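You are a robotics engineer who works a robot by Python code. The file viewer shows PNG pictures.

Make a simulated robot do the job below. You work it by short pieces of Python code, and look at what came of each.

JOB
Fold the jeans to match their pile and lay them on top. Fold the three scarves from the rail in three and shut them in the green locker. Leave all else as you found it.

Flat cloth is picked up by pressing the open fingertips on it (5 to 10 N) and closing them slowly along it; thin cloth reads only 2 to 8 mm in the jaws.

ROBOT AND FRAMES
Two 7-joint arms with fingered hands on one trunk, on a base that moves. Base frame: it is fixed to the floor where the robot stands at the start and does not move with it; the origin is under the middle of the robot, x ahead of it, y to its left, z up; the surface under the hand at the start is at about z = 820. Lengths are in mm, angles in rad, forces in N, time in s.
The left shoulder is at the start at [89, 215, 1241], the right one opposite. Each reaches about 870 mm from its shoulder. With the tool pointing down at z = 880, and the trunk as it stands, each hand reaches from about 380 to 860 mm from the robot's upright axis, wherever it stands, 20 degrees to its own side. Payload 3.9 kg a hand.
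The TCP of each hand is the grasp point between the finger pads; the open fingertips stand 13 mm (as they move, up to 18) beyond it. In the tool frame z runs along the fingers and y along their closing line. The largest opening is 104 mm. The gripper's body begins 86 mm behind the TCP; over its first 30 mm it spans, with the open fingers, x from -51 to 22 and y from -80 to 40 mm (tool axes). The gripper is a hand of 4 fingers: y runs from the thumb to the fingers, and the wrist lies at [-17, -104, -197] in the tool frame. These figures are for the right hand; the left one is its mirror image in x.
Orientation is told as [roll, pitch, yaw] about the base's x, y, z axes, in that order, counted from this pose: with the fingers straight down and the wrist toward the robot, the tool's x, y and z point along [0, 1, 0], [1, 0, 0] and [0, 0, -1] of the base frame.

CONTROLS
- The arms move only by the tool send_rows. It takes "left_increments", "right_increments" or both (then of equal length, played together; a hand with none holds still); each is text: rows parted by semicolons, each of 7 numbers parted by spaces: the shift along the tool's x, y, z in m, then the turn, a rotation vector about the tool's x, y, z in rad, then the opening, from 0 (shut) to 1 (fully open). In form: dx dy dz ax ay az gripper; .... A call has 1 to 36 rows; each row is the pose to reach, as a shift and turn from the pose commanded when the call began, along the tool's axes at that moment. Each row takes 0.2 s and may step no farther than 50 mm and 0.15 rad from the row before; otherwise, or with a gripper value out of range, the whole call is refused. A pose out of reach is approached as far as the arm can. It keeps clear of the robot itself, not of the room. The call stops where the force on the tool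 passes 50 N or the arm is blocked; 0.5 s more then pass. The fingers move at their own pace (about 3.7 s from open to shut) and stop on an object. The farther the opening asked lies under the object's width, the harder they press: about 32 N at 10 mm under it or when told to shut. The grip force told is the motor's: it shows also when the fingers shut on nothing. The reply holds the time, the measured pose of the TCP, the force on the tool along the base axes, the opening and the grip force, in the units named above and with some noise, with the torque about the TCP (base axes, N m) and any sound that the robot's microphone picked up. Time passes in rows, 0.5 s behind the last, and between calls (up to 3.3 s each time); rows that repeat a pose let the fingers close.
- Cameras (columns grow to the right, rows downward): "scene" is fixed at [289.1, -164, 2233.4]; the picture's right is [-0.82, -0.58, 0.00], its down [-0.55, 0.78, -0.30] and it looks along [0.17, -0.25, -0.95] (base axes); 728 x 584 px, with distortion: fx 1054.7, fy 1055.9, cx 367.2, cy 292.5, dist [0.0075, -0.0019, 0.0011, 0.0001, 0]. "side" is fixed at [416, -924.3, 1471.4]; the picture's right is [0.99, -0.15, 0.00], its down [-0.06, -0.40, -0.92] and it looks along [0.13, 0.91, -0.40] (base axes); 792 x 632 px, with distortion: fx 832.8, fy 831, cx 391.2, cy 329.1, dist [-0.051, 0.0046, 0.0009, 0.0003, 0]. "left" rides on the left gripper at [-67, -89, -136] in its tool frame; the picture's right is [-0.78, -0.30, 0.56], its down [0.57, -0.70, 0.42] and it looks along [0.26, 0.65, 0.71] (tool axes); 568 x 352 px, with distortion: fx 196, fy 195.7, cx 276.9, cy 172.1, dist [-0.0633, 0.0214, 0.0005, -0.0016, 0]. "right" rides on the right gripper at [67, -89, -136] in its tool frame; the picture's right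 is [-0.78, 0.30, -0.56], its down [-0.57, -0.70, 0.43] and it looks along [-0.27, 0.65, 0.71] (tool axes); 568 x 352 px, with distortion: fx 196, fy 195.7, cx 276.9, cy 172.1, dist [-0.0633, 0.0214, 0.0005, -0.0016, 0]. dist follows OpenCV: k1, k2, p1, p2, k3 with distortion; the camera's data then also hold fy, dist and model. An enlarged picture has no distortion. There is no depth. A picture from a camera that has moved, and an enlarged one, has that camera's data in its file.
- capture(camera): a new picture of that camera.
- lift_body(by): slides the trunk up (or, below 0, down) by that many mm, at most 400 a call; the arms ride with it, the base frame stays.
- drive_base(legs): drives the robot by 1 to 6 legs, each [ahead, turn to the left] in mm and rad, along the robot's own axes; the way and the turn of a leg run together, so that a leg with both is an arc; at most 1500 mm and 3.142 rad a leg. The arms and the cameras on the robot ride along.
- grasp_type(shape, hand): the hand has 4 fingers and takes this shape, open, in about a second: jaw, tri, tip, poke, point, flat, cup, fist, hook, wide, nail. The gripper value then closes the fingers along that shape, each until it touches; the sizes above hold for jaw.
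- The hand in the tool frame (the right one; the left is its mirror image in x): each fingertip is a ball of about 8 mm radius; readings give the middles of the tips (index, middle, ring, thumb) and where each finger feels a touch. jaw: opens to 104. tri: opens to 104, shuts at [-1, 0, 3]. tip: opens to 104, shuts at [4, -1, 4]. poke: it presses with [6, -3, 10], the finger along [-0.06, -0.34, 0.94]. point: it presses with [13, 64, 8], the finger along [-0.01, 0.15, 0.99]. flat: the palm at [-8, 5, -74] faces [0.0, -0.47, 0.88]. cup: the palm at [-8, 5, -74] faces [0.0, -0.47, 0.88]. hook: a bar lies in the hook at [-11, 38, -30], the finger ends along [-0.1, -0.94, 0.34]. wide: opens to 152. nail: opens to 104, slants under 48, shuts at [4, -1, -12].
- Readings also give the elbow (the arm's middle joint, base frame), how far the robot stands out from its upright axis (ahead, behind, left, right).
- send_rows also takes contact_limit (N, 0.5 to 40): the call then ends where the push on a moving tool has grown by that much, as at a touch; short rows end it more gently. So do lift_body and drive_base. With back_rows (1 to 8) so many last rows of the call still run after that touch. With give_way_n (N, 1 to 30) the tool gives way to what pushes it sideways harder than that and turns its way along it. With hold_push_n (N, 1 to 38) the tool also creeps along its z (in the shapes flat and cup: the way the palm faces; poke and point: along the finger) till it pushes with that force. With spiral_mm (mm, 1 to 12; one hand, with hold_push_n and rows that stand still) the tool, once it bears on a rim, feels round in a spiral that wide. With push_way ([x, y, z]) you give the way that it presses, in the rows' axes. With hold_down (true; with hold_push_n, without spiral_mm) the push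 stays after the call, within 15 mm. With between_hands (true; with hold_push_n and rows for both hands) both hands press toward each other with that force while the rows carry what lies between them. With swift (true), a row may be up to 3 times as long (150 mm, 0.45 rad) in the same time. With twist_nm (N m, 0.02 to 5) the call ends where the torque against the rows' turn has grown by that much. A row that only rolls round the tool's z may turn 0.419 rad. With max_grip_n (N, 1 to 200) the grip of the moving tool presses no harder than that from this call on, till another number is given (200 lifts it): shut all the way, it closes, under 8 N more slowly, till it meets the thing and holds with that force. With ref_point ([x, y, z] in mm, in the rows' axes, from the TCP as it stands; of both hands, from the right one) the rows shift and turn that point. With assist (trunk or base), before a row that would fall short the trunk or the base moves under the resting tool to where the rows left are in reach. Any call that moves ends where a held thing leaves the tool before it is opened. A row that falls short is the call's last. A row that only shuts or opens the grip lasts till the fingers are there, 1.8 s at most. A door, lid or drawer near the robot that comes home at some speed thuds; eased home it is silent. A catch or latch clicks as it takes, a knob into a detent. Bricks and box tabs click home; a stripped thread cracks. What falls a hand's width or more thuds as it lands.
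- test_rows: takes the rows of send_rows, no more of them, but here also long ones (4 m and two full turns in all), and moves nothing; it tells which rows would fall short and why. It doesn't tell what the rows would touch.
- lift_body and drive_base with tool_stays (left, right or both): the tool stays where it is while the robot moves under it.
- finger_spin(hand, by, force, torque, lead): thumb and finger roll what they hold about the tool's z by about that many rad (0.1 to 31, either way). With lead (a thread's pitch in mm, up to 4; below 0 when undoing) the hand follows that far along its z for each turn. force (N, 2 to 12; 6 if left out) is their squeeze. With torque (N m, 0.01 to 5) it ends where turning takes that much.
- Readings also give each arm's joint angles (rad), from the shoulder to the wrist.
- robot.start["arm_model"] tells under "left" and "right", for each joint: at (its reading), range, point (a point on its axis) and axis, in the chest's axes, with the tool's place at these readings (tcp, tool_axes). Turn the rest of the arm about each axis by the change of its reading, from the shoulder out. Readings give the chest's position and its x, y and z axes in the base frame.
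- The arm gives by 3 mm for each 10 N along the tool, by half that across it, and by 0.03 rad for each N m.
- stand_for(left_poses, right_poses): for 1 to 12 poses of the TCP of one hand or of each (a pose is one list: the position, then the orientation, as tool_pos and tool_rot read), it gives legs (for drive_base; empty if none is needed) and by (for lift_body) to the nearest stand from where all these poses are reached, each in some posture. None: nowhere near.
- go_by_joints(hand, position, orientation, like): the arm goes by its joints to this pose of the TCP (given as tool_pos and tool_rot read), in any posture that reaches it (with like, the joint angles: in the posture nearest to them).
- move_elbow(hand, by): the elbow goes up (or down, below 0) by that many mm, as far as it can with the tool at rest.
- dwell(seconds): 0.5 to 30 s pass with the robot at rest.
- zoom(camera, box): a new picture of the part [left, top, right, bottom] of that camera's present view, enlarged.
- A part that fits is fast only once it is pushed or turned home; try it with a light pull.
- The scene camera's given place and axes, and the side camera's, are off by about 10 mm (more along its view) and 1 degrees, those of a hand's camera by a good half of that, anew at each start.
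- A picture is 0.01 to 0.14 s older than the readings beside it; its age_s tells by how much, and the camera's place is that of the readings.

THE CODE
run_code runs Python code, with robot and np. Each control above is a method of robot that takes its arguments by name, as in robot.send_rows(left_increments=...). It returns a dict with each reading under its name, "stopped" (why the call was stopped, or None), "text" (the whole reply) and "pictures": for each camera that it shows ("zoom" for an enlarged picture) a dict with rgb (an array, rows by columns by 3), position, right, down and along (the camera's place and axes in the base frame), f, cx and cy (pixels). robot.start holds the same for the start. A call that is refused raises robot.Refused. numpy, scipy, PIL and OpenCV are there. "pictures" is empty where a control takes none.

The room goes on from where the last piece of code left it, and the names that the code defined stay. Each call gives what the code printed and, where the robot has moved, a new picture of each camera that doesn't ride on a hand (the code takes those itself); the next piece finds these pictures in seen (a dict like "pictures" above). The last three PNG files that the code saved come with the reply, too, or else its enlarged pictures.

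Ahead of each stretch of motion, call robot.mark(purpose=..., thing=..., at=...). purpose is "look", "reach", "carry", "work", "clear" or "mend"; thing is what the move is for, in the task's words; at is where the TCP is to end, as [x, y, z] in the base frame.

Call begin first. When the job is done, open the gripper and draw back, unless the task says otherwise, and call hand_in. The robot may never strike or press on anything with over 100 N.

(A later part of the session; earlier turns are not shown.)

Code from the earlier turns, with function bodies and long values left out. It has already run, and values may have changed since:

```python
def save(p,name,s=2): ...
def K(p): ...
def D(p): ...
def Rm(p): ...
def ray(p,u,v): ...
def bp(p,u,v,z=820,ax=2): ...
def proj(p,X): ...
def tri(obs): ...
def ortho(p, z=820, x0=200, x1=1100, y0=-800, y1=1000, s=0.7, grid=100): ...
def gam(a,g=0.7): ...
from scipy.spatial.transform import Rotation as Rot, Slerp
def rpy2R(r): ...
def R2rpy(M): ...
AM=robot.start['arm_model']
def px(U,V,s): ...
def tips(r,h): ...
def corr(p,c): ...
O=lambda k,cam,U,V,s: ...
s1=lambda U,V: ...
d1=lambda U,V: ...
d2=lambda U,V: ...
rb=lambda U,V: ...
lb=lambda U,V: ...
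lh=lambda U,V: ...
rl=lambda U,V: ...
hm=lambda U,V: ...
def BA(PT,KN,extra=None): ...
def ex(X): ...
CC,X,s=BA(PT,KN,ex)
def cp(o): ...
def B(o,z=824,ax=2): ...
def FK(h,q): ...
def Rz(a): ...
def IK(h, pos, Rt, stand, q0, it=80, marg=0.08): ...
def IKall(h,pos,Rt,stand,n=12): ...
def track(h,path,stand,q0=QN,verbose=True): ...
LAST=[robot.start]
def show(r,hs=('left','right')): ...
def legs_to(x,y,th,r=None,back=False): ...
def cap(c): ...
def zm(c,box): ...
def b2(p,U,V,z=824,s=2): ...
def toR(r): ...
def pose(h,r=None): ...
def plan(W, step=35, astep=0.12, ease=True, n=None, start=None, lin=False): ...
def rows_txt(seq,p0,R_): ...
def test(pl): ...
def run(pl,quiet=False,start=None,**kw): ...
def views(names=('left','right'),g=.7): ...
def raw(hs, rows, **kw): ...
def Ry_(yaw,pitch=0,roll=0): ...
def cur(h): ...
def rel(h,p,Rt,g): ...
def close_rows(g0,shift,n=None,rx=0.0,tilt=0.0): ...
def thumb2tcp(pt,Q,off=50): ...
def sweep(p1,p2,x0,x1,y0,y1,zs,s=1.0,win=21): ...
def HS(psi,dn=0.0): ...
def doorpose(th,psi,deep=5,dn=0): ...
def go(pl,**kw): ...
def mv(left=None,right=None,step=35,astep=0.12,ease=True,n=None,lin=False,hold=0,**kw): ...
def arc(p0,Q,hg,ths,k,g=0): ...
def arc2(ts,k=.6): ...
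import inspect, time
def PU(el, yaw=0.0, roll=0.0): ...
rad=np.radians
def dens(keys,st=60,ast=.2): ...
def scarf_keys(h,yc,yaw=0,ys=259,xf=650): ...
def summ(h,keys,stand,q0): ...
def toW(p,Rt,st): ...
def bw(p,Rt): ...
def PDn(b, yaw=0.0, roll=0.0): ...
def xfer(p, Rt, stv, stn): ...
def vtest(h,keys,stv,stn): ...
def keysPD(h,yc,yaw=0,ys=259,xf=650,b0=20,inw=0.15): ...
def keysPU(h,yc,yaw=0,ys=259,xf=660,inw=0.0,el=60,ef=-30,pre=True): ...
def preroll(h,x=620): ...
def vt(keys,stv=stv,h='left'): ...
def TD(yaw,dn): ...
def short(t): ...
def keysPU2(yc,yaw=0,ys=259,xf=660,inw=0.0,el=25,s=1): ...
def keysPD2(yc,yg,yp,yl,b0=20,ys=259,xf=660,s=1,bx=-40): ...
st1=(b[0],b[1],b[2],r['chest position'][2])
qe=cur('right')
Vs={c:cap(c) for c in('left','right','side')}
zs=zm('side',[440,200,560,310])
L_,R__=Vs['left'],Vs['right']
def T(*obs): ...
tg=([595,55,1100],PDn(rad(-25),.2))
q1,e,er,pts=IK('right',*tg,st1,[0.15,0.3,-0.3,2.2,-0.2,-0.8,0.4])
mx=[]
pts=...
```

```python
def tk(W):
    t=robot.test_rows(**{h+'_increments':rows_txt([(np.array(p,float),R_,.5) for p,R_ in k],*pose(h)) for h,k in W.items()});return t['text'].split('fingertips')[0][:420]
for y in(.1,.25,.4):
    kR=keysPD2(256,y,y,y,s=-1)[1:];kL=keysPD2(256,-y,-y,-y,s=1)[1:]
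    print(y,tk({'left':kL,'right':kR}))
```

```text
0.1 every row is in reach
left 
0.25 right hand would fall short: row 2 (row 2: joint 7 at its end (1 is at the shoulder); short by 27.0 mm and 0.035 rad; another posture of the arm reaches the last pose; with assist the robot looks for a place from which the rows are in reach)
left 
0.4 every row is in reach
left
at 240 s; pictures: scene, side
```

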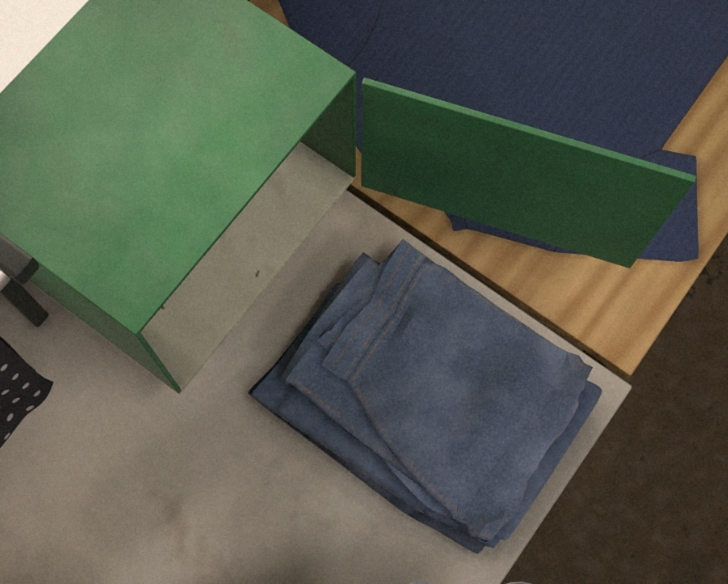

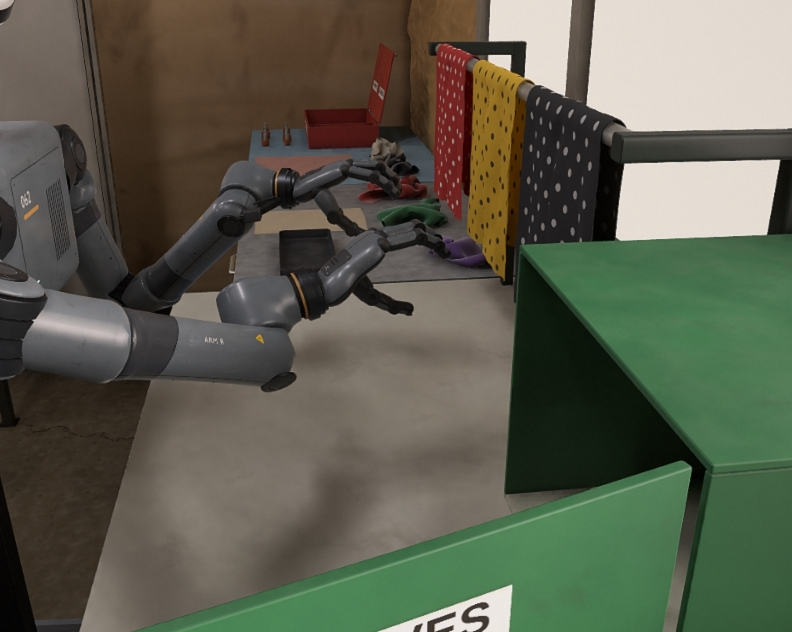

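```python
r=show(robot.move_elbow(hand='right',by=-280))
for y in(.05,.15,.25,.4):
    kR=keysPD2(256,y,y,y,s=-1)[1:];kL=keysPD2(256,-y,-y,-y,s=1)[1:]
    print(y,tk({'left':kL,'right':kR}))
```

```text
t 242.6 stopped: None base [-34.0, 249.9, -0.072] chest [-30.6, 251.1, 1186.6]
  left [579.1, 339.4, 1111.1] [0.002, -0.96, -0.269] F [0.1, -0.2, 0.0] T [0.01, -0.01, 0.02] gap 70.3 gf 0.0 q [ 0.15  0.23 -0.32  2.26 -0.21 -0.77  0.41] elb [130.9, 517.0, 910.0]
  right [595.2, 56.0, 1100.2] [0.004, -1.135, 0.199] F [2.3, -1.0, 0.0] T [-0.01, -0.02, 0.28] gap 69.6 gf 0.1 q [ 0.13  0.36 -0.27  2.06 -0.27 -0.34  0.63] elb [86.1, -72.9, 918.9]
0.05 every row is in reach
left 
0.15 right hand would fall short: row 4, 5, 6, 7, 8 (row 4: joint 5 at its end (1 is at the shoulder); short by 147.0 mm and 0.087 rad; another posture of the arm reaches the last pose; with assist the robot looks for a place from which the rows are in reach)
left 
0.25 right hand would fall short: row 4, 5, 6, 7, 8 (row 4: the arm would meet the robot's body; short by 326.0 mm and 0.227 rad; another posture of the arm reaches the last pose; with assist the robot looks for a place from which the rows are in reach)
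left 
0.4 every row is in reach
left
at 243 s; pictures: scene, side
```

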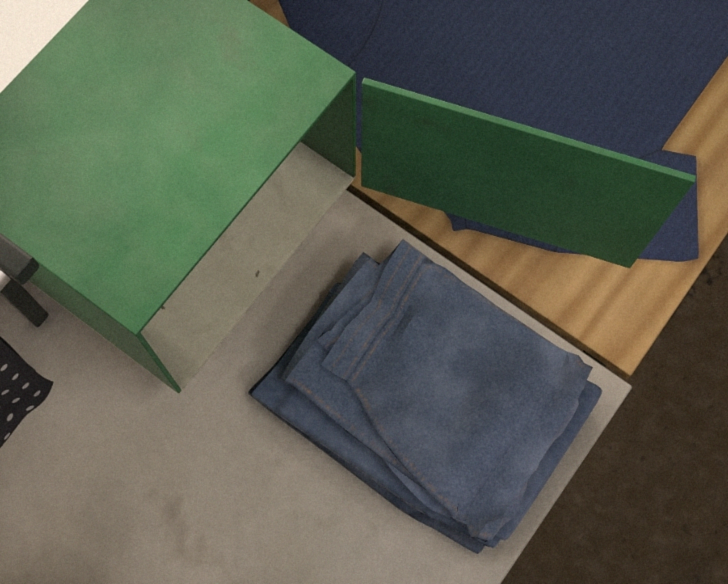

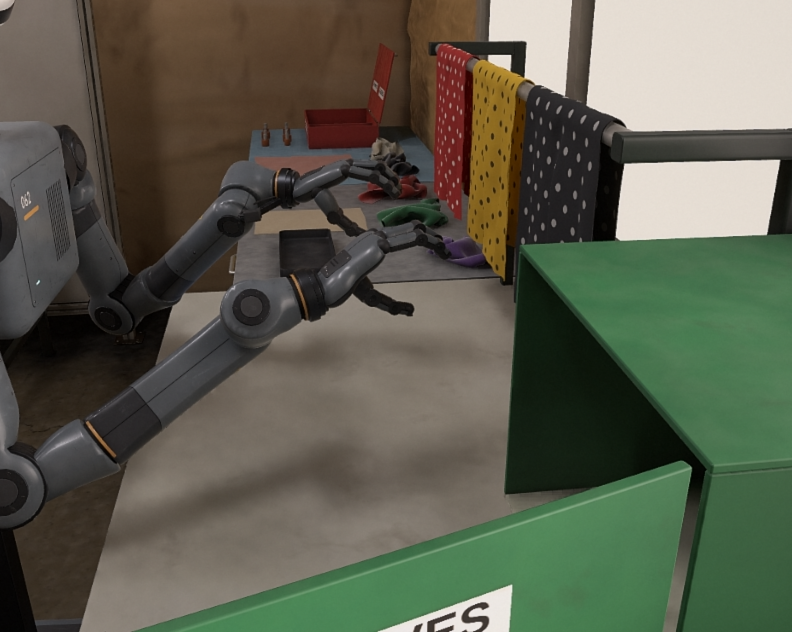

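```python
def stand():
    r=LAST[0];c=r['chest position'];return (c[0],c[1],r['robot x, y, heading'][2],c[2])
def dls(h,path,q0=None,st=None,lam=.01,verbose=True,every=1):
    st=st or stand();q=np.array(cur(h) if q0 is None else q0,float);Rb=Rz(st[2]);o_=np.array([st[0],st[1],st[3]]);rg=np.array(AM[h]['range']);out=[]
    for n,(p,Rt) in enumerate(path):
        p_=Rb.T@(np.array(p,float)-o_);Rt_=Rb.T@Rt
        for k in range(12):
            x,Rr,pts,axs=FK(h,q);e=np.r_[(p_-x)/300,Rot.from_matrix(Rt_@Rr.T).as_rotvec()]
            J=np.vstack([np.cross(axs,x-pts).T/300,axs.T]);dq=J.T@np.linalg.solve(J@J.T+lam*np.eye(6),e);q=np.clip(q+dq,rg[:,0]+.03,rg[:,1]-.03)
        x,Rr,pts,axs=FK(h,q);out.append((q.copy(),np.linalg.norm(p_-x),pts@Rb.T+o_,axs@Rb.T))
        if verbose and (n%every==0 or n==len(path)-1):print('  ',h[0],np.round(p),'e%.0f'%out[-1][1],q.round(2),'elb',out[-1][2][3].round(0),'wr',out[-1][2][5].round(0),'ax6z %.2f'%out[-1][3][5][2])
    return out
W={'left':[([615,350,1095],PDn(rad(-12),-.42),.7),([668,356,1080],PDn(rad(16),-.25),.7)],'right':[([620,105,1092],PDn(rad(-10),.4),.7),([668,156,1080],PDn(rad(16),.25),.7)]}
pl=plan(W,25,.09)
for h in pl: dls(h,[a[:2] for a in pl[h]])
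t=test(pl)
```

```text
l [ 582.  341. 1109.] e0 [ 0.12  0.23 -0.31  2.24 -0.21 -0.69  0.41] elb [125. 518. 908.] wr [ 374.  418. 1128.] ax6z -0.40
   l [ 589.  343. 1106.] e0 [ 0.09  0.22 -0.29  2.2  -0.2  -0.53  0.41] elb [115. 519. 907.] wr [ 382.  427. 1108.] ax6z -0.39
   l [ 595.  345. 1103.] e0 [ 0.07  0.22 -0.27  2.15 -0.19 -0.37  0.4 ] elb [109. 520. 905.] wr [ 391.  435. 1087.] ax6z -0.38
   l [ 602.  347. 1100.] e0 [ 0.06  0.22 -0.25  2.09 -0.17 -0.22  0.39] elb [107. 519. 905.] wr [ 403.  442. 1067.] ax6z -0.36
   l [ 610.  349. 1097.] e0 [ 0.06  0.21 -0.24  2.02 -0.15 -0.07  0.38] elb [108. 518. 905.] wr [ 416.  448. 1048.] ax6z -0.34
   l [ 617.  350. 1094.] e0 [ 0.08  0.19 -0.22  1.95 -0.13  0.06  0.36] elb [111. 512. 904.] wr [ 429.  451. 1029.] ax6z -0.32
   l [ 625.  352. 1092.] e0 [ 0.09  0.11 -0.19  1.87 -0.15  0.18  0.3 ] elb [113. 491. 902.] wr [ 439.  446. 1010.] ax6z -0.26
   l [ 633.  353. 1089.] e0 [ 0.11  0.05 -0.16  1.79 -0.14  0.31  0.24] elb [118. 473. 903.] wr [452. 440. 992.] ax6z -0.21
   l [ 641.  354. 1087.] e0 [ 0.14  0.   -0.14  1.7  -0.13  0.43  0.18] elb [126. 458. 905.] wr [465. 433. 974.] ax6z -0.15
   l [ 650.  355. 1084.] e0 [ 0.19 -0.03 -0.11  1.6  -0.11  0.56  0.13] elb [138. 447. 908.] wr [481. 427. 957.] ax6z -0.10
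   l [ 658.  355. 1082.] e0 [ 0.24 -0.06 -0.08  1.49 -0.09  0.69  0.08] elb [152. 438. 913.] wr [498. 420. 941.] ax6z -0.06
   l [ 665.  356. 1081.] e0 [ 0.29 -0.07 -0.06  1.41 -0.06  0.78  0.04] elb [164. 434. 918.] wr [510. 414. 931.] ax6z -0.03
   l [ 668.  356. 1080.] e0 [ 0.31 -0.07 -0.06  1.37 -0.05  0.83  0.02] elb [170. 432. 920.] wr [517. 412. 925.] ax6z -0.01
   r [ 597.   61. 1099.] e0 [ 0.13  0.34 -0.28  2.04 -0.27 -0.29  0.62] elb [ 86. -68. 918.] wr [ 384.   -4. 1082.] ax6z 0.57
   r [ 601.   71. 1098.] e0 [ 0.13  0.31 -0.27  2.   -0.28 -0.19  0.61] elb [ 87. -59. 915.] wr [ 392.   -2. 1070.] ax6z 0.55
   r [ 605.   80. 1096.] e0 [ 0.14  0.28 -0.27  1.95 -0.28 -0.1   0.6 ] elb [ 90. -50. 913.] wr [ 401.    0. 1057.] ax6z 0.53
   r [ 610.   89. 1095.] e0 [ 0.15  0.25 -0.27  1.89 -0.27  0.    0.58] elb [ 94. -42. 912.] wr [ 411.    3. 1045.] ax6z 0.51
   r [ 616.   98. 1093.] e0 [ 0.17  0.22 -0.27  1.83 -0.26  0.1   0.57] elb [100. -36. 912.] wr [ 422.    5. 1032.] ax6z 0.48
   r [ 622.  107. 1092.] e0 [ 0.19  0.18 -0.26  1.77 -0.26  0.19  0.53] elb [106. -23. 911.] wr [ 434.   11. 1019.] ax6z 0.45
   r [ 628.  116. 1090.] e0 [ 0.2   0.07 -0.23  1.7  -0.27  0.29  0.45] elb [110.   6. 909.] wr [ 443.   26. 1002.] ax6z 0.37
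   r [ 635.  124. 1088.] e0 [ 0.22 -0.01 -0.2   1.62 -0.27  0.4   0.36] elb [117.  31. 911.] wr [455.  40. 986.] ax6z 0.29
   r [ 642.  132. 1086.] e0 [ 0.25 -0.09 -0.17  1.53 -0.26  0.51  0.28] elb [126.  51. 915.] wr [468.  55. 970.] ax6z 0.22
   r [ 650.  140. 1084.] e0 [ 0.3  -0.14 -0.14  1.43 -0.23  0.63  0.2 ] elb [137.  66. 921.] wr [482.  70. 955.] ax6z 0.15
   r [ 659.  148. 1082.] e0 [ 0.36 -0.18 -0.11  1.31 -0.2   0.75  0.13] elb [152.  78. 930.] wr [498.  85. 940.] ax6z 0.09
   r [ 665.  153. 1081.] e0 [ 0.41 -0.2  -0.09  1.22 -0.17  0.84  0.08] elb [164.  83. 937.] wr [511.  95. 930.] ax6z 0.05
   r [ 668.  156. 1080.] e0 [ 0.44 -0.2  -0.08  1.17 -0.15  0.89  0.05] elb [171.  85. 941.] wr [517. 100. 925.] ax6z 0.03
TEST 13 every row is in reach
left fingertips at the last pose, as now bent (base frame): [[657.0, 347.0, 1123.0], [663.0, 368.0, 1123.0], [664.0, 390.0, 1122.0], [683.0, 351.0, 1037.0]]
right fingertips at the last pose, as now bent (base frame): [[657.0, 164.0, 1123.0], [663.0, 142.0, 1123.0], [664.0, 120.0, 1122.0], [683.0, 158.0, 1037.0]]
at 243 s; pictures: scene, side
```

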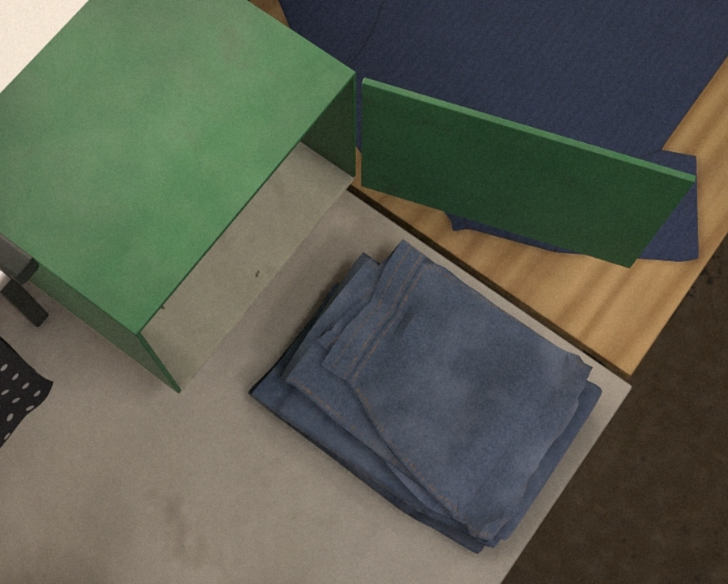

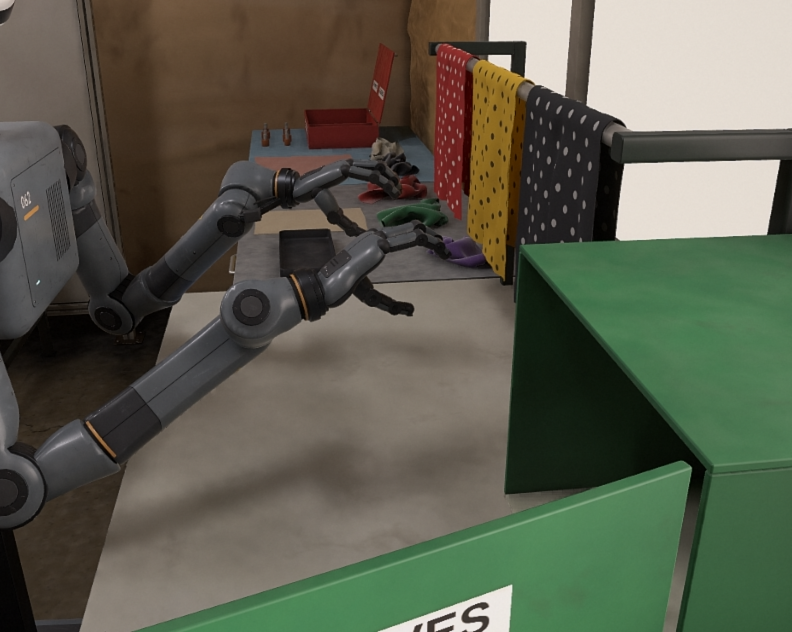

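```python
W={'left':[([615,350,1095],PDn(rad(-12),-.46),.7),([668,356,1080],PDn(rad(16),-.3),.7)],'right':[([620,105,1092],PDn(rad(-10),.48),.7),([668,156,1080],PDn(rad(16),.33),.7)]}
pl=plan(W,25,.09)
robot.mark(purpose='reach',thing='yellow scarf',at=[668,156,1080])
r=go(pl)
Vs={c:cap(c) for c in('left','right','side')}
save(gam(Vs['left']['rgb'],.8),'left.png',2.5);save(gam(Vs['right']['rgb'],.8),'right.png',2.5)
zs=zm('side',[240,170,560,425]);save(gam(zs['rgb'],.8),'zs.png',1.8)
```

```text
t 246.4 stopped: None base [-34.0, 249.9, -0.072] chest [-30.6, 250.7, 1186.4]
  left [667.7, 354.8, 1079.5] [3.138, -1.295, 2.845] F [-0.2, 0.0, -0.6] T [-0.02, -0.05, 0.0] gap 70.3 gf 0.1 q [ 0.31  0.04 -0.16  1.39  0.11  0.82 -0.01] elb [174.2, 461.0, 919.0]
  right [668.2, 155.2, 1079.2] [-3.137, -1.297, -2.817] F [4.9, -1.9, -1.5] T [-0.11, -0.65, 0.47] gap 69.6 gf 0.0 q [ 0.44 -0.04 -0.26  1.21  0.09  0.87  0.02] elb [175.9, 43.0, 936.1]
  + left joints allow a turn about the tool's z of [2.443, -0.349]
  + right joints allow a turn about the tool's z of [0.175, -2.443]
at 246 s; pictures: scene, side, left.png, right.png, zs.png
```

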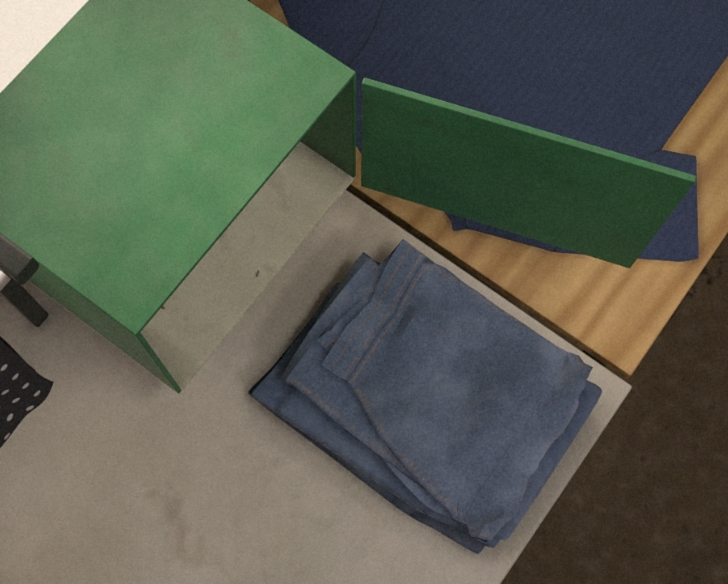

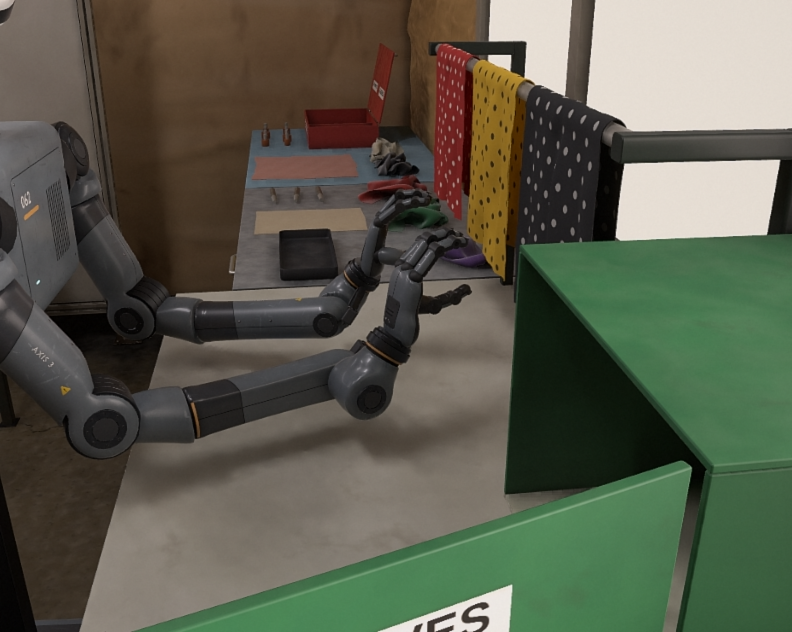

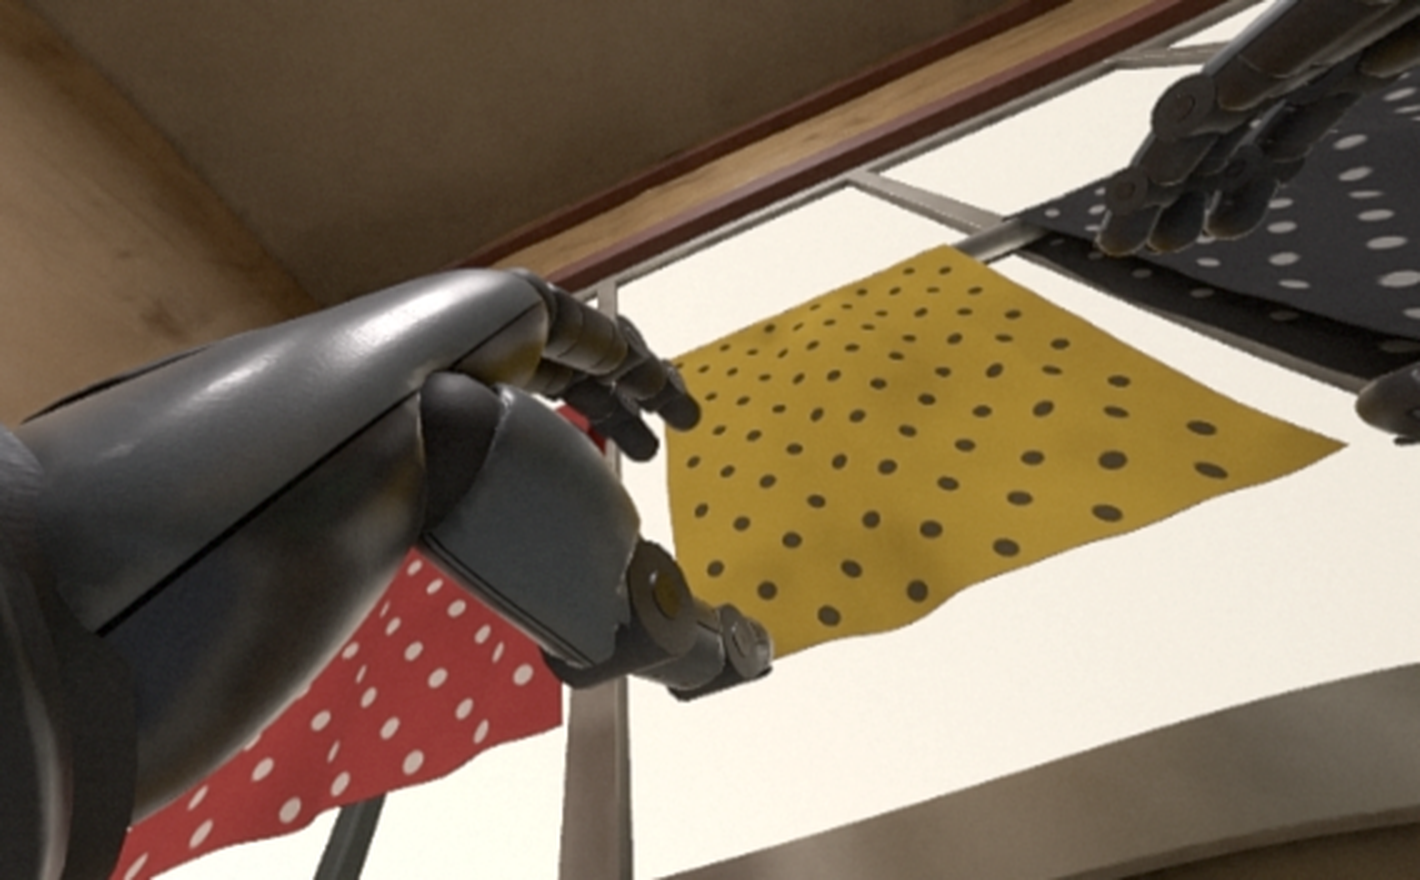

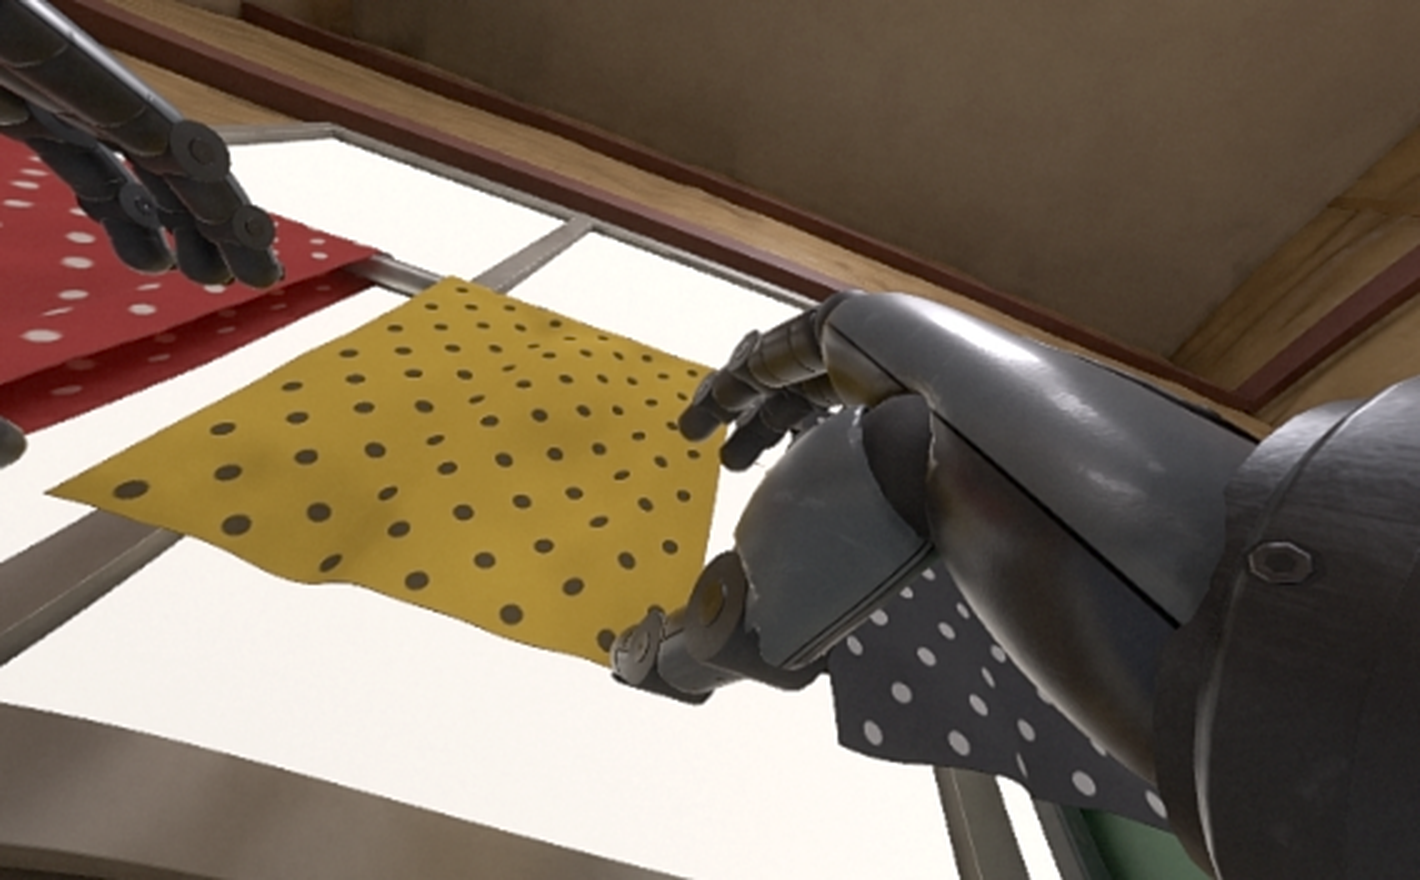

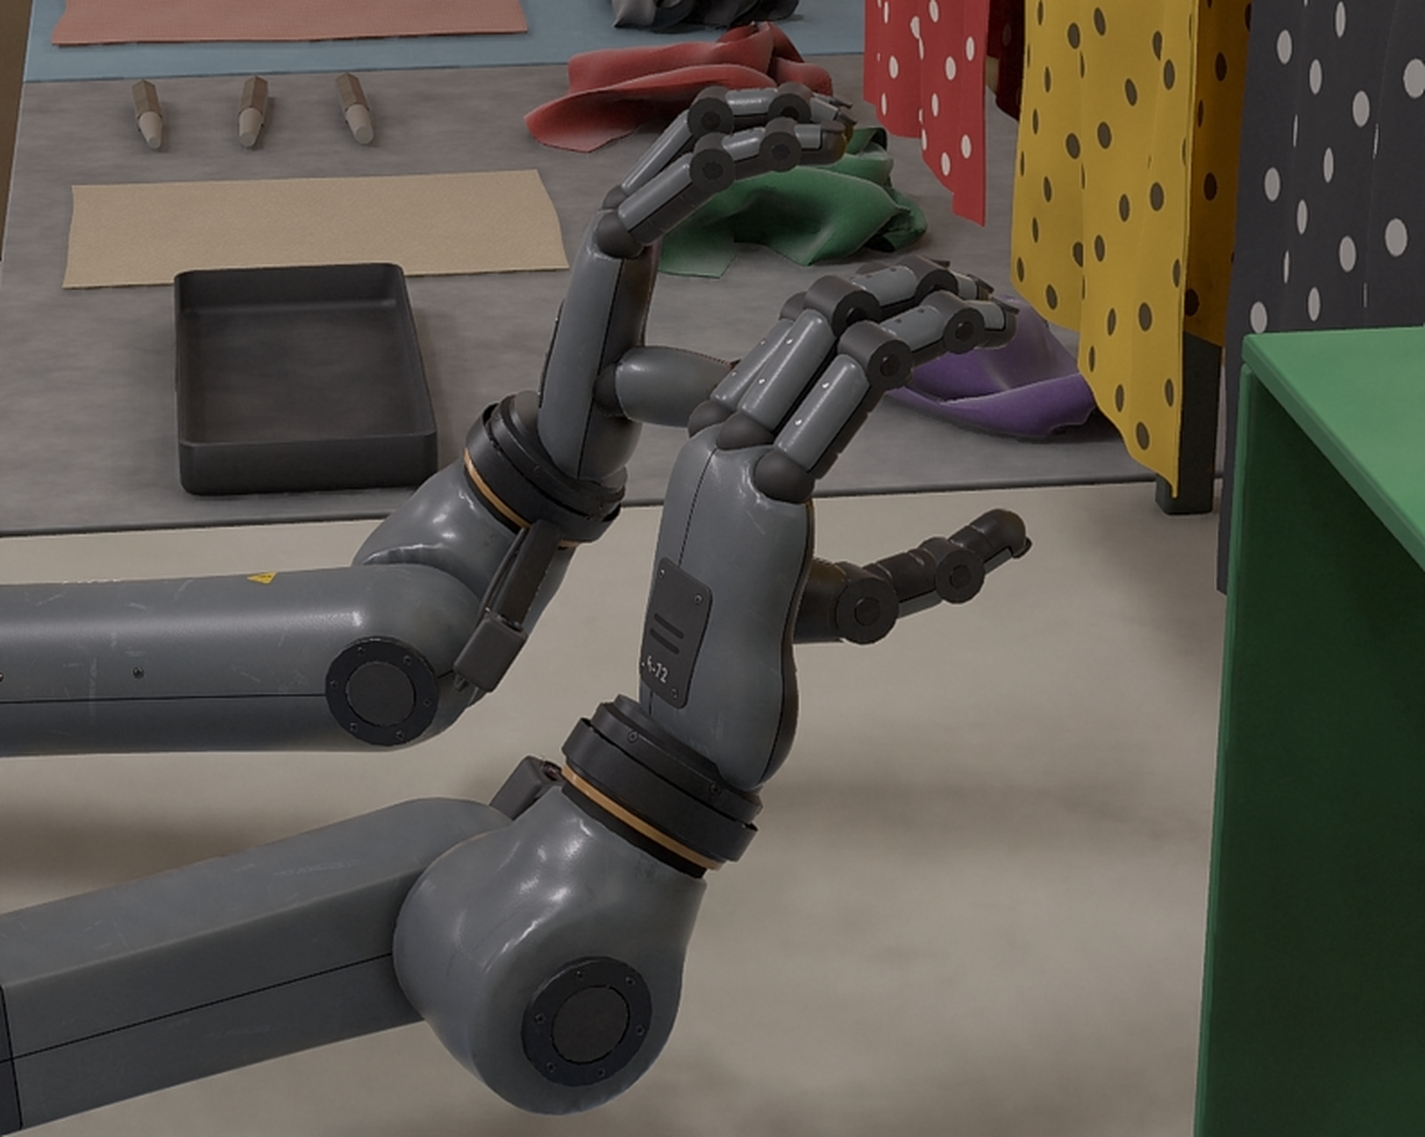

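```python
L2,R2=Vs['left'],Vs['right']
for a,b in (((715,568),(222,429)),((767,590),(229,472)),((828,615),(236,524)),((917,591),(331,562)),((1006,547),(417,580)),((1107,513),(511,614)),((1211,470),(606,638)),((1201,428),(655,610))):
    print(T((L2,*a,2.5),(R2,*b,2.5)))
print('right corner',T((L2,1349,443,2.5),(L_,1008,380,2.5),(R__,441,581,2.5)))
print('left corner',T((R2,45,492,2.5),(R__,281,707,2.5)),T((R2,45,492,2.5),(L_,700,598,2.5)))
for x in(730,735,740,745): print(x,bp(L2,*px(1349,443,2.5),x,0).round(0),bp(R2,*px(45,492,2.5),x,0).round(0),bp(L2,*px(775,657,2.5),x,0).round(0),bp(R2,*px(610,667,2.5),x,0).round(0))
print('thumb R seen by L', proj(L2,tips(LAST[0],'right'))*2.5,'L seen by R',proj(R2,tips(LAST[0],'left'))*2.5)
print('side',proj(zs,tips(LAST[0],'right'))*1.8,proj(zs,tips(LAST[0],'left'))*1.8)
```

```text
(array([ 737.1,  365.1, 1109.5]), [0.2, 0.2])
(array([ 738.7,  344.8, 1090. ]), [0.1, 0.1])
(array([ 740.6,  324.1, 1070. ]), [0.2, 0.2])
(array([ 747.8,  286.7, 1071.1]), [0.1, 0.1])
(array([ 739.3,  249.3, 1070.7]), [0.1, 0.1])
(array([ 740.3,  208.8, 1069.8]), [0.1, 0.1])
(array([ 737.5,  168.5, 1070.4]), [0.5, 0.5])
(array([ 741.2,  150.3, 1092.3]), [1.1, 1.1])
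right corner (array([ 736.7,  133.1, 1060.6]), [2.3, 3.1, 2.1])
left corner (array([ 745.7,  387.2, 1061.3]), [1.9, 1.9]) (array([ 736.8,  381.2, 1057.4]), [0.7, 0.7])
730 [ 730.  137. 1059.] [ 730.  374. 1054.] [ 730.  348. 1055.] [ 730.  164. 1056.]
735 [ 735.  132. 1061.] [ 735.  379. 1057.] [ 735.  349. 1058.] [ 735.  164. 1058.]
740 [ 740.  126. 1064.] [ 740.  384. 1059.] [ 740.  350. 1060.] [ 740.  163. 1061.]
745 [ 745.  121. 1067.] [ 745.  389. 1062.] [ 745.  350. 1063.] [ 745.  163. 1063.]
thumb R seen by L [[1141.625  225.304]
 [1194.909  220.83 ]
 [1255.004  203.049]
 [1471.512  391.587]] L seen by R [[252.907 268.509]
 [203.1   264.631]
 [146.859 251.733]
 [-33.917 443.136]]
side [[ 941.545  293.557]
 [ 977.606  313.696]
 [1002.869  335.08 ]
 [1012.222  548.571]] [[833.318 137.521]
 [838.752 123.664]
 [835.684 108.375]
 [896.078 361.696]]
at 246 s; pictures: none, as the robot has not moved
```

```python
def keysRest(h,yc,ys,xf,yl=.45,sep=203):
    s=1 if h=='left' else -1;d=s*sep/2
    return [([680,yc+d,1150],PDn(rad(10),-s*.35)),([630,yc*.8+ys*.2+d,1330],PDn(rad(0),-s*yl)),([580,(yc+ys)/2+d,1620],PDn(rad(0),-s*.3)),
      ([xf,ys+d,1410],PDn(rad(-25),-s*.15)),([xf-200,ys+d,1200],PDn(rad(-55),-s*.15)),([xf+10,ys+d,1010],PDn(rad(-50),-s*.15)),([xf-180,ys+d,850],PDn(rad(-55),-s*.15))]
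for b in(18,20,22):
    G={'left':([743,358,1079],PDn(rad(b),-.25)),'right':([743,155,1080],PDn(rad(b),.25))}
    print(b,tk({h:[G[h]]+keysRest(h,256.5,256.5,660) for h in G}))
    for h in G: dls(h,[G[h]]*3,every=9)
```

```text
18 left hand would fall short: row 6 (row 6: the arm would meet the robot's body; short by 12.0 mm and 0.017 rad; another posture of the arm reaches the last pose; with assist the robot looks for a place from which the rows are in reach)
left 
   l [ 743  358 1079] e0 [ 0.62  0.06 -0.11  0.93  0.2   1.01 -0.05] elb [254. 447. 968.] wr [597. 412. 919.] ax6z 0.03
   l [ 743  358 1079] e0 [ 0.62  0.06 -0.11  0.93  0.2   1.01 -0.05] elb [254. 447. 968.] wr [597. 412. 919.] ax6z 0.03
   r [ 743  155 1080] e0 [ 0.85 -0.06 -0.21  0.6   0.24  1.14 -0.06] elb [ 263.   66. 1013.] wr [597. 100. 920.] ax6z -0.03
   r [ 743  155 1080] e0 [ 0.85 -0.06 -0.21  0.6   0.24  1.14 -0.06] elb [ 263.   66. 1013.] wr [597. 100. 920.] ax6z -0.03
20 left hand would fall short: row 6 (row 6: the arm would meet the robot's body; short by 12.0 mm and 0.017 rad; another posture of the arm reaches the last pose; with assist the robot looks for a place from which the rows are in reach)
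left 
   l [ 743  358 1079] e0 [ 0.66  0.07 -0.12  0.87  0.21  1.08 -0.05] elb [261. 446. 975.] wr [603. 411. 914.] ax6z 0.03
   l [ 743  358 1079] e0 [ 0.66  0.07 -0.12  0.87  0.21  1.08 -0.05] elb [261. 446. 975.] wr [603. 411. 914.] ax6z 0.03
   r [ 743  155 1080] e0 [ 0.92 -0.07 -0.22  0.46  0.28  1.25 -0.05] elb [ 275.   72. 1030.] wr [603. 102. 915.] ax6z -0.03
   r [ 743  155 1080] e0 [ 0.92 -0.07 -0.22  0.46  0.28  1.25 -0.05] elb [ 275.   72. 1030.] wr [603. 102. 915.] ax6z -0.03
22 left hand would fall short: row 6 (row 6: the arm would meet the robot's body; short by 12.0 mm and 0.017 rad; another posture of the arm reaches the last pose; with assist the robot looks for a place from which the rows are in reach)
left 
   l [ 743  358 1079] e0 [ 0.69  0.07 -0.13  0.8   0.23  1.16 -0.05] elb [269. 443. 982.] wr [608. 410. 909.] ax6z 0.03
   l [ 743  358 1079] e0 [ 0.69  0.07 -0.13  0.8   0.23  1.16 -0.05] elb [269. 443. 982.] wr [608. 410. 909.] ax6z 0.03
   r [ 743  155 1080] e2 [ 1.04 -0.07 -0.29  0.26  0.38  1.38 -0.04] elb [ 289.   83. 1057.] wr [606. 103. 911.] ax6z -0.02
   r [ 743  155 1080] e1 [ 1.04 -0.06 -0.41  0.26  0.5   1.39 -0.05] elb [ 290.   82. 1057.] wr [607. 103. 910.] ax6z -0.03
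at 246 s; pictures: scene, side
```

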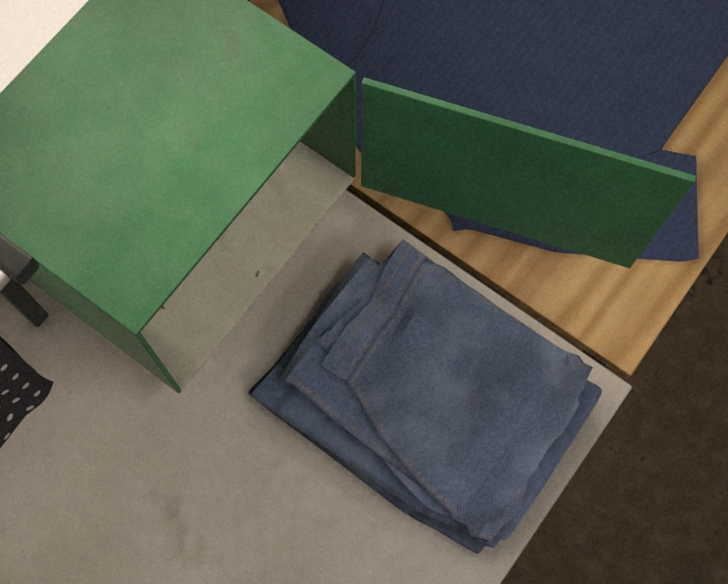

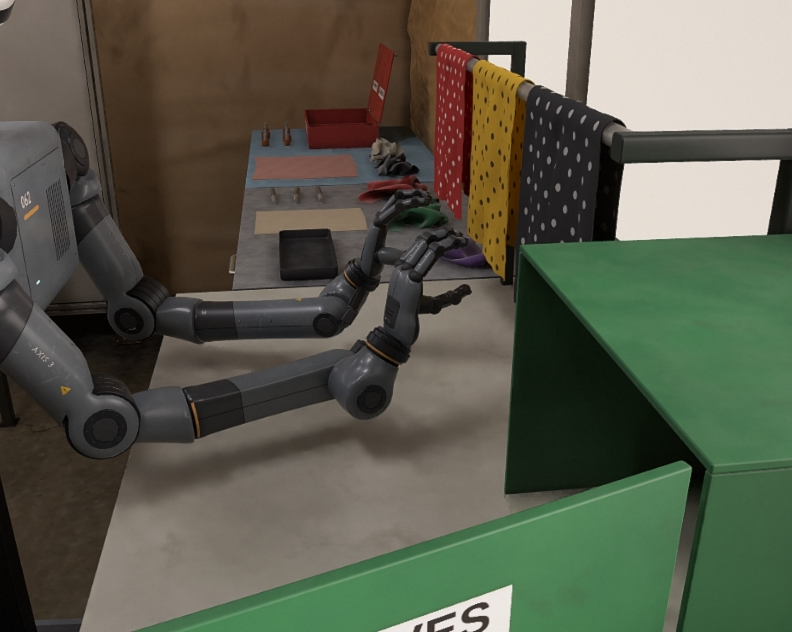

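```python
robot.mark(purpose='reach',thing='yellow scarf',at=[742,155,1079])
r=mv(left=[([742,358,1077],PDn(rad(20),-.25),.68)],right=[([742,155,1079],PDn(rad(20),.25),.68)],step=16)
Vs={c:cap(c) for c in('left','right')}
save(gam(Vs['left']['rgb'],.7),'left.png',2);save(gam(Vs['right']['rgb'],.7),'right.png',2)
zs=zm('side',[420,180,570,300]);save(gam(zs['rgb'],.8),'zs.png',1.5)
```

```text
t 248.4 stopped: None base [-34.0, 249.9, -0.072] chest [-30.8, 250.7, 1186.3]
  left [741.8, 357.7, 1078.0] [-3.128, -1.218, 2.88] F [-0.3, -0.1, -0.4] T [-0.02, -0.01, 0.02] gap 68.9 gf 0.0 q [ 0.65  0.15 -0.29  0.92  0.43  1.09 -0.14] elb [261.9, 465.9, 975.1]
  right [741.8, 153.9, 1079.4] [-3.136, -1.218, -2.897] F [5.2, -2.3, -1.8] T [-0.17, -0.75, 0.46] gap 68.4 gf 0.1 q [ 0.89 -0.01 -0.38  0.54  0.44  1.23 -0.1 ] elb [271.8, 59.1, 1021.9]
  + left joints allow a turn about the tool's z of [6.109, -1.047]
  + right joints allow a turn about the tool's z of [0.873, -6.283]
at 249 s; pictures: scene, side, left.png, right.png, zs.png
```

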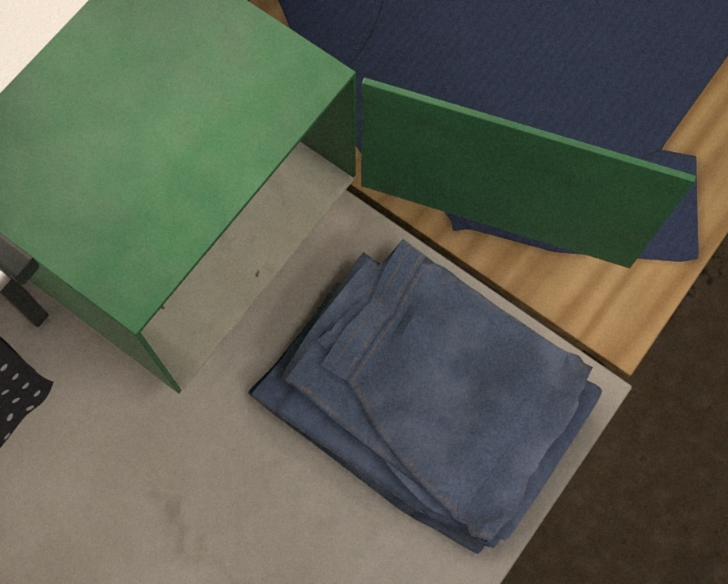

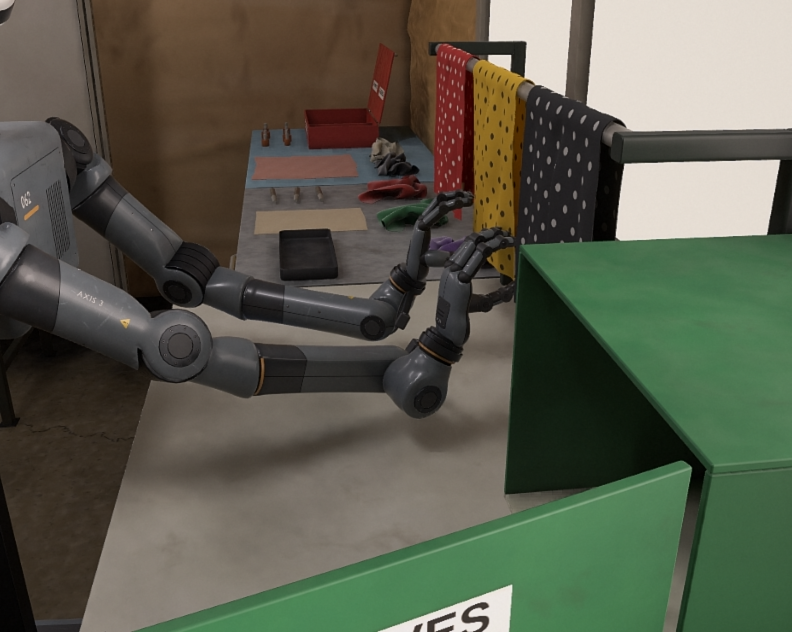

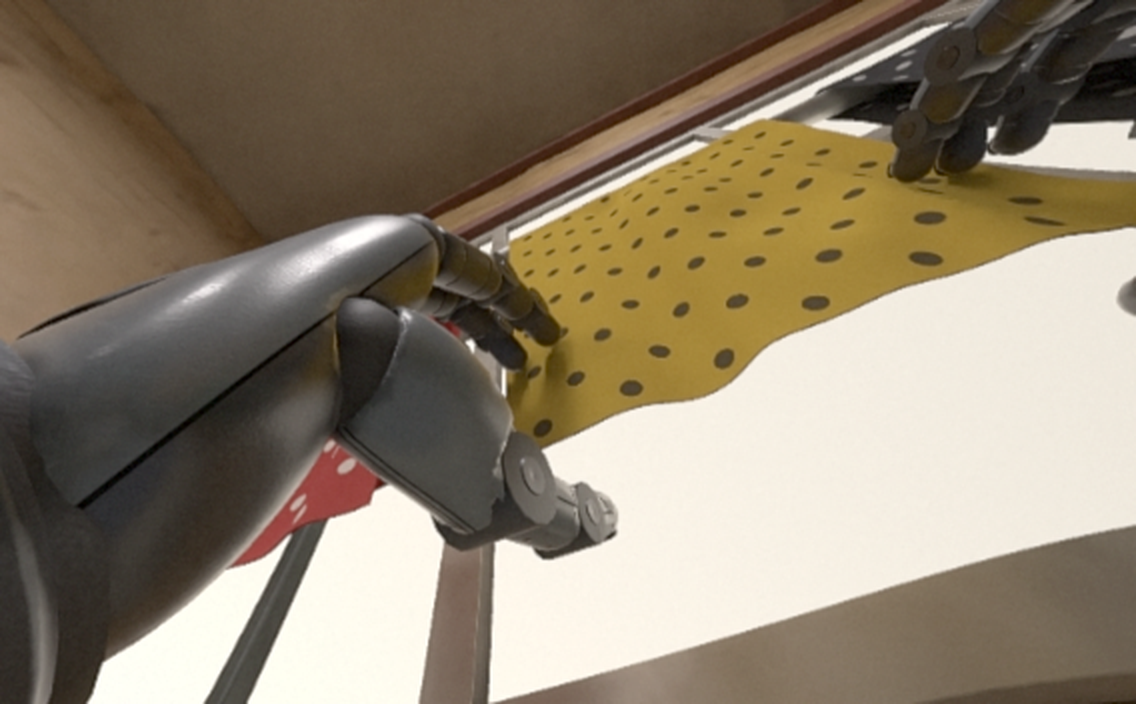

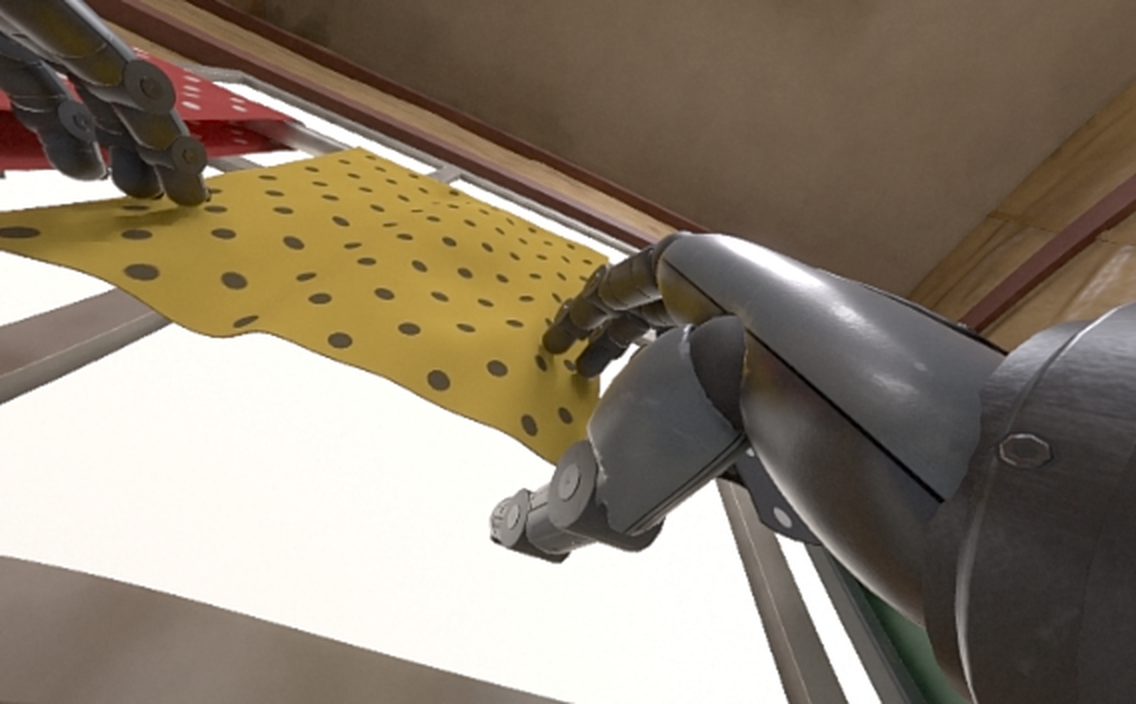

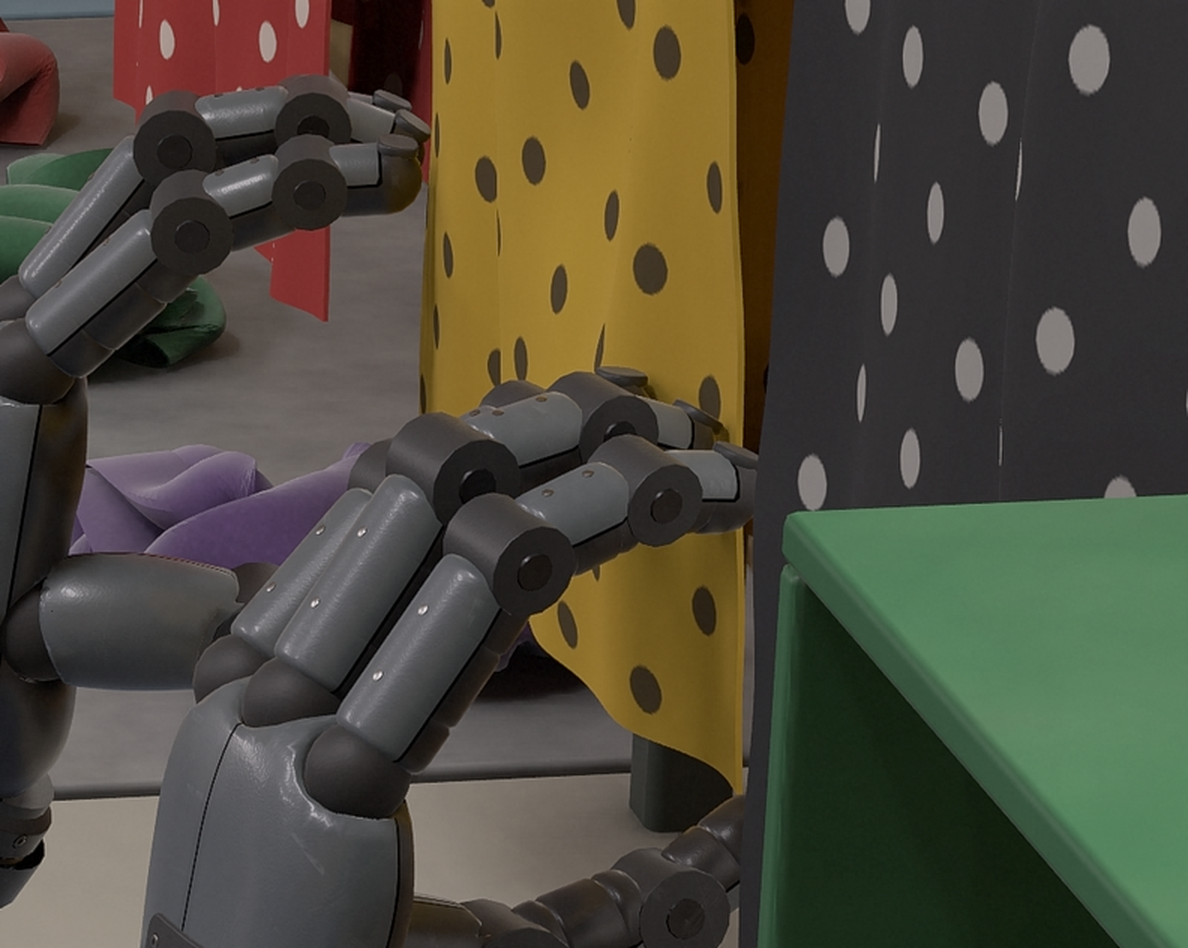

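```python
def grab(back=8,up=0,n=13):
    pl={}
    for h in('left','right'):
        p,Q=pose(h);pl[h]=[(p+np.array([-back,0,up])*min(1,(i+1)/(n-3)),Q,0) for i in range(n)]
    return run(pl)
robot.mark(purpose='reach',thing='yellow scarf',at=[733,155,1079])
r=grab(9)
Vs={c:cap(c) for c in('left','right')}
save(gam(Vs['left']['rgb'],.7),'left.png',2);save(gam(Vs['right']['rgb'],.7),'right.png',2)
zs=zm('side',[420,180,570,300]);save(gam(zs['rgb'],.8),'zs.png',1.5)
print(r.get('left_touch'),r.get('right_touch'))
```

```text
t 254.4 stopped: None base [-34.0, 249.9, -0.072] chest [-30.6, 250.8, 1186.3]
  left [734.0, 358.3, 1077.6] [-3.129, -1.22, 2.883] F [-0.4, -0.7, -0.1] T [-0.03, 0.03, 0.07] gap 0.0 gf 32.0 q [ 0.61  0.16 -0.28  0.98  0.42  1.07 -0.15] elb [253.0, 469.9, 967.2]
  right [733.3, 154.6, 1079.2] [-3.135, -1.22, -2.897] F [5.5, -2.3, -1.6] T [-0.21, -0.76, 0.51] gap 0.0 gf 32.1 q [ 0.82 -0.   -0.36  0.66  0.4   1.18 -0.11] elb [259.9, 51.9, 1006.0]
  + left_mean force [-0.21, -0.48, -0.38]
  + right_mean force [5.38, -2.36, -1.5]
  + left joints allow a turn about the tool's z of [6.109, -1.047]
  + right joints allow a turn about the tool's z of [0.873, -6.109]
None None
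at 255 s; pictures: scene, side, left.png, right.png, zs.png
```

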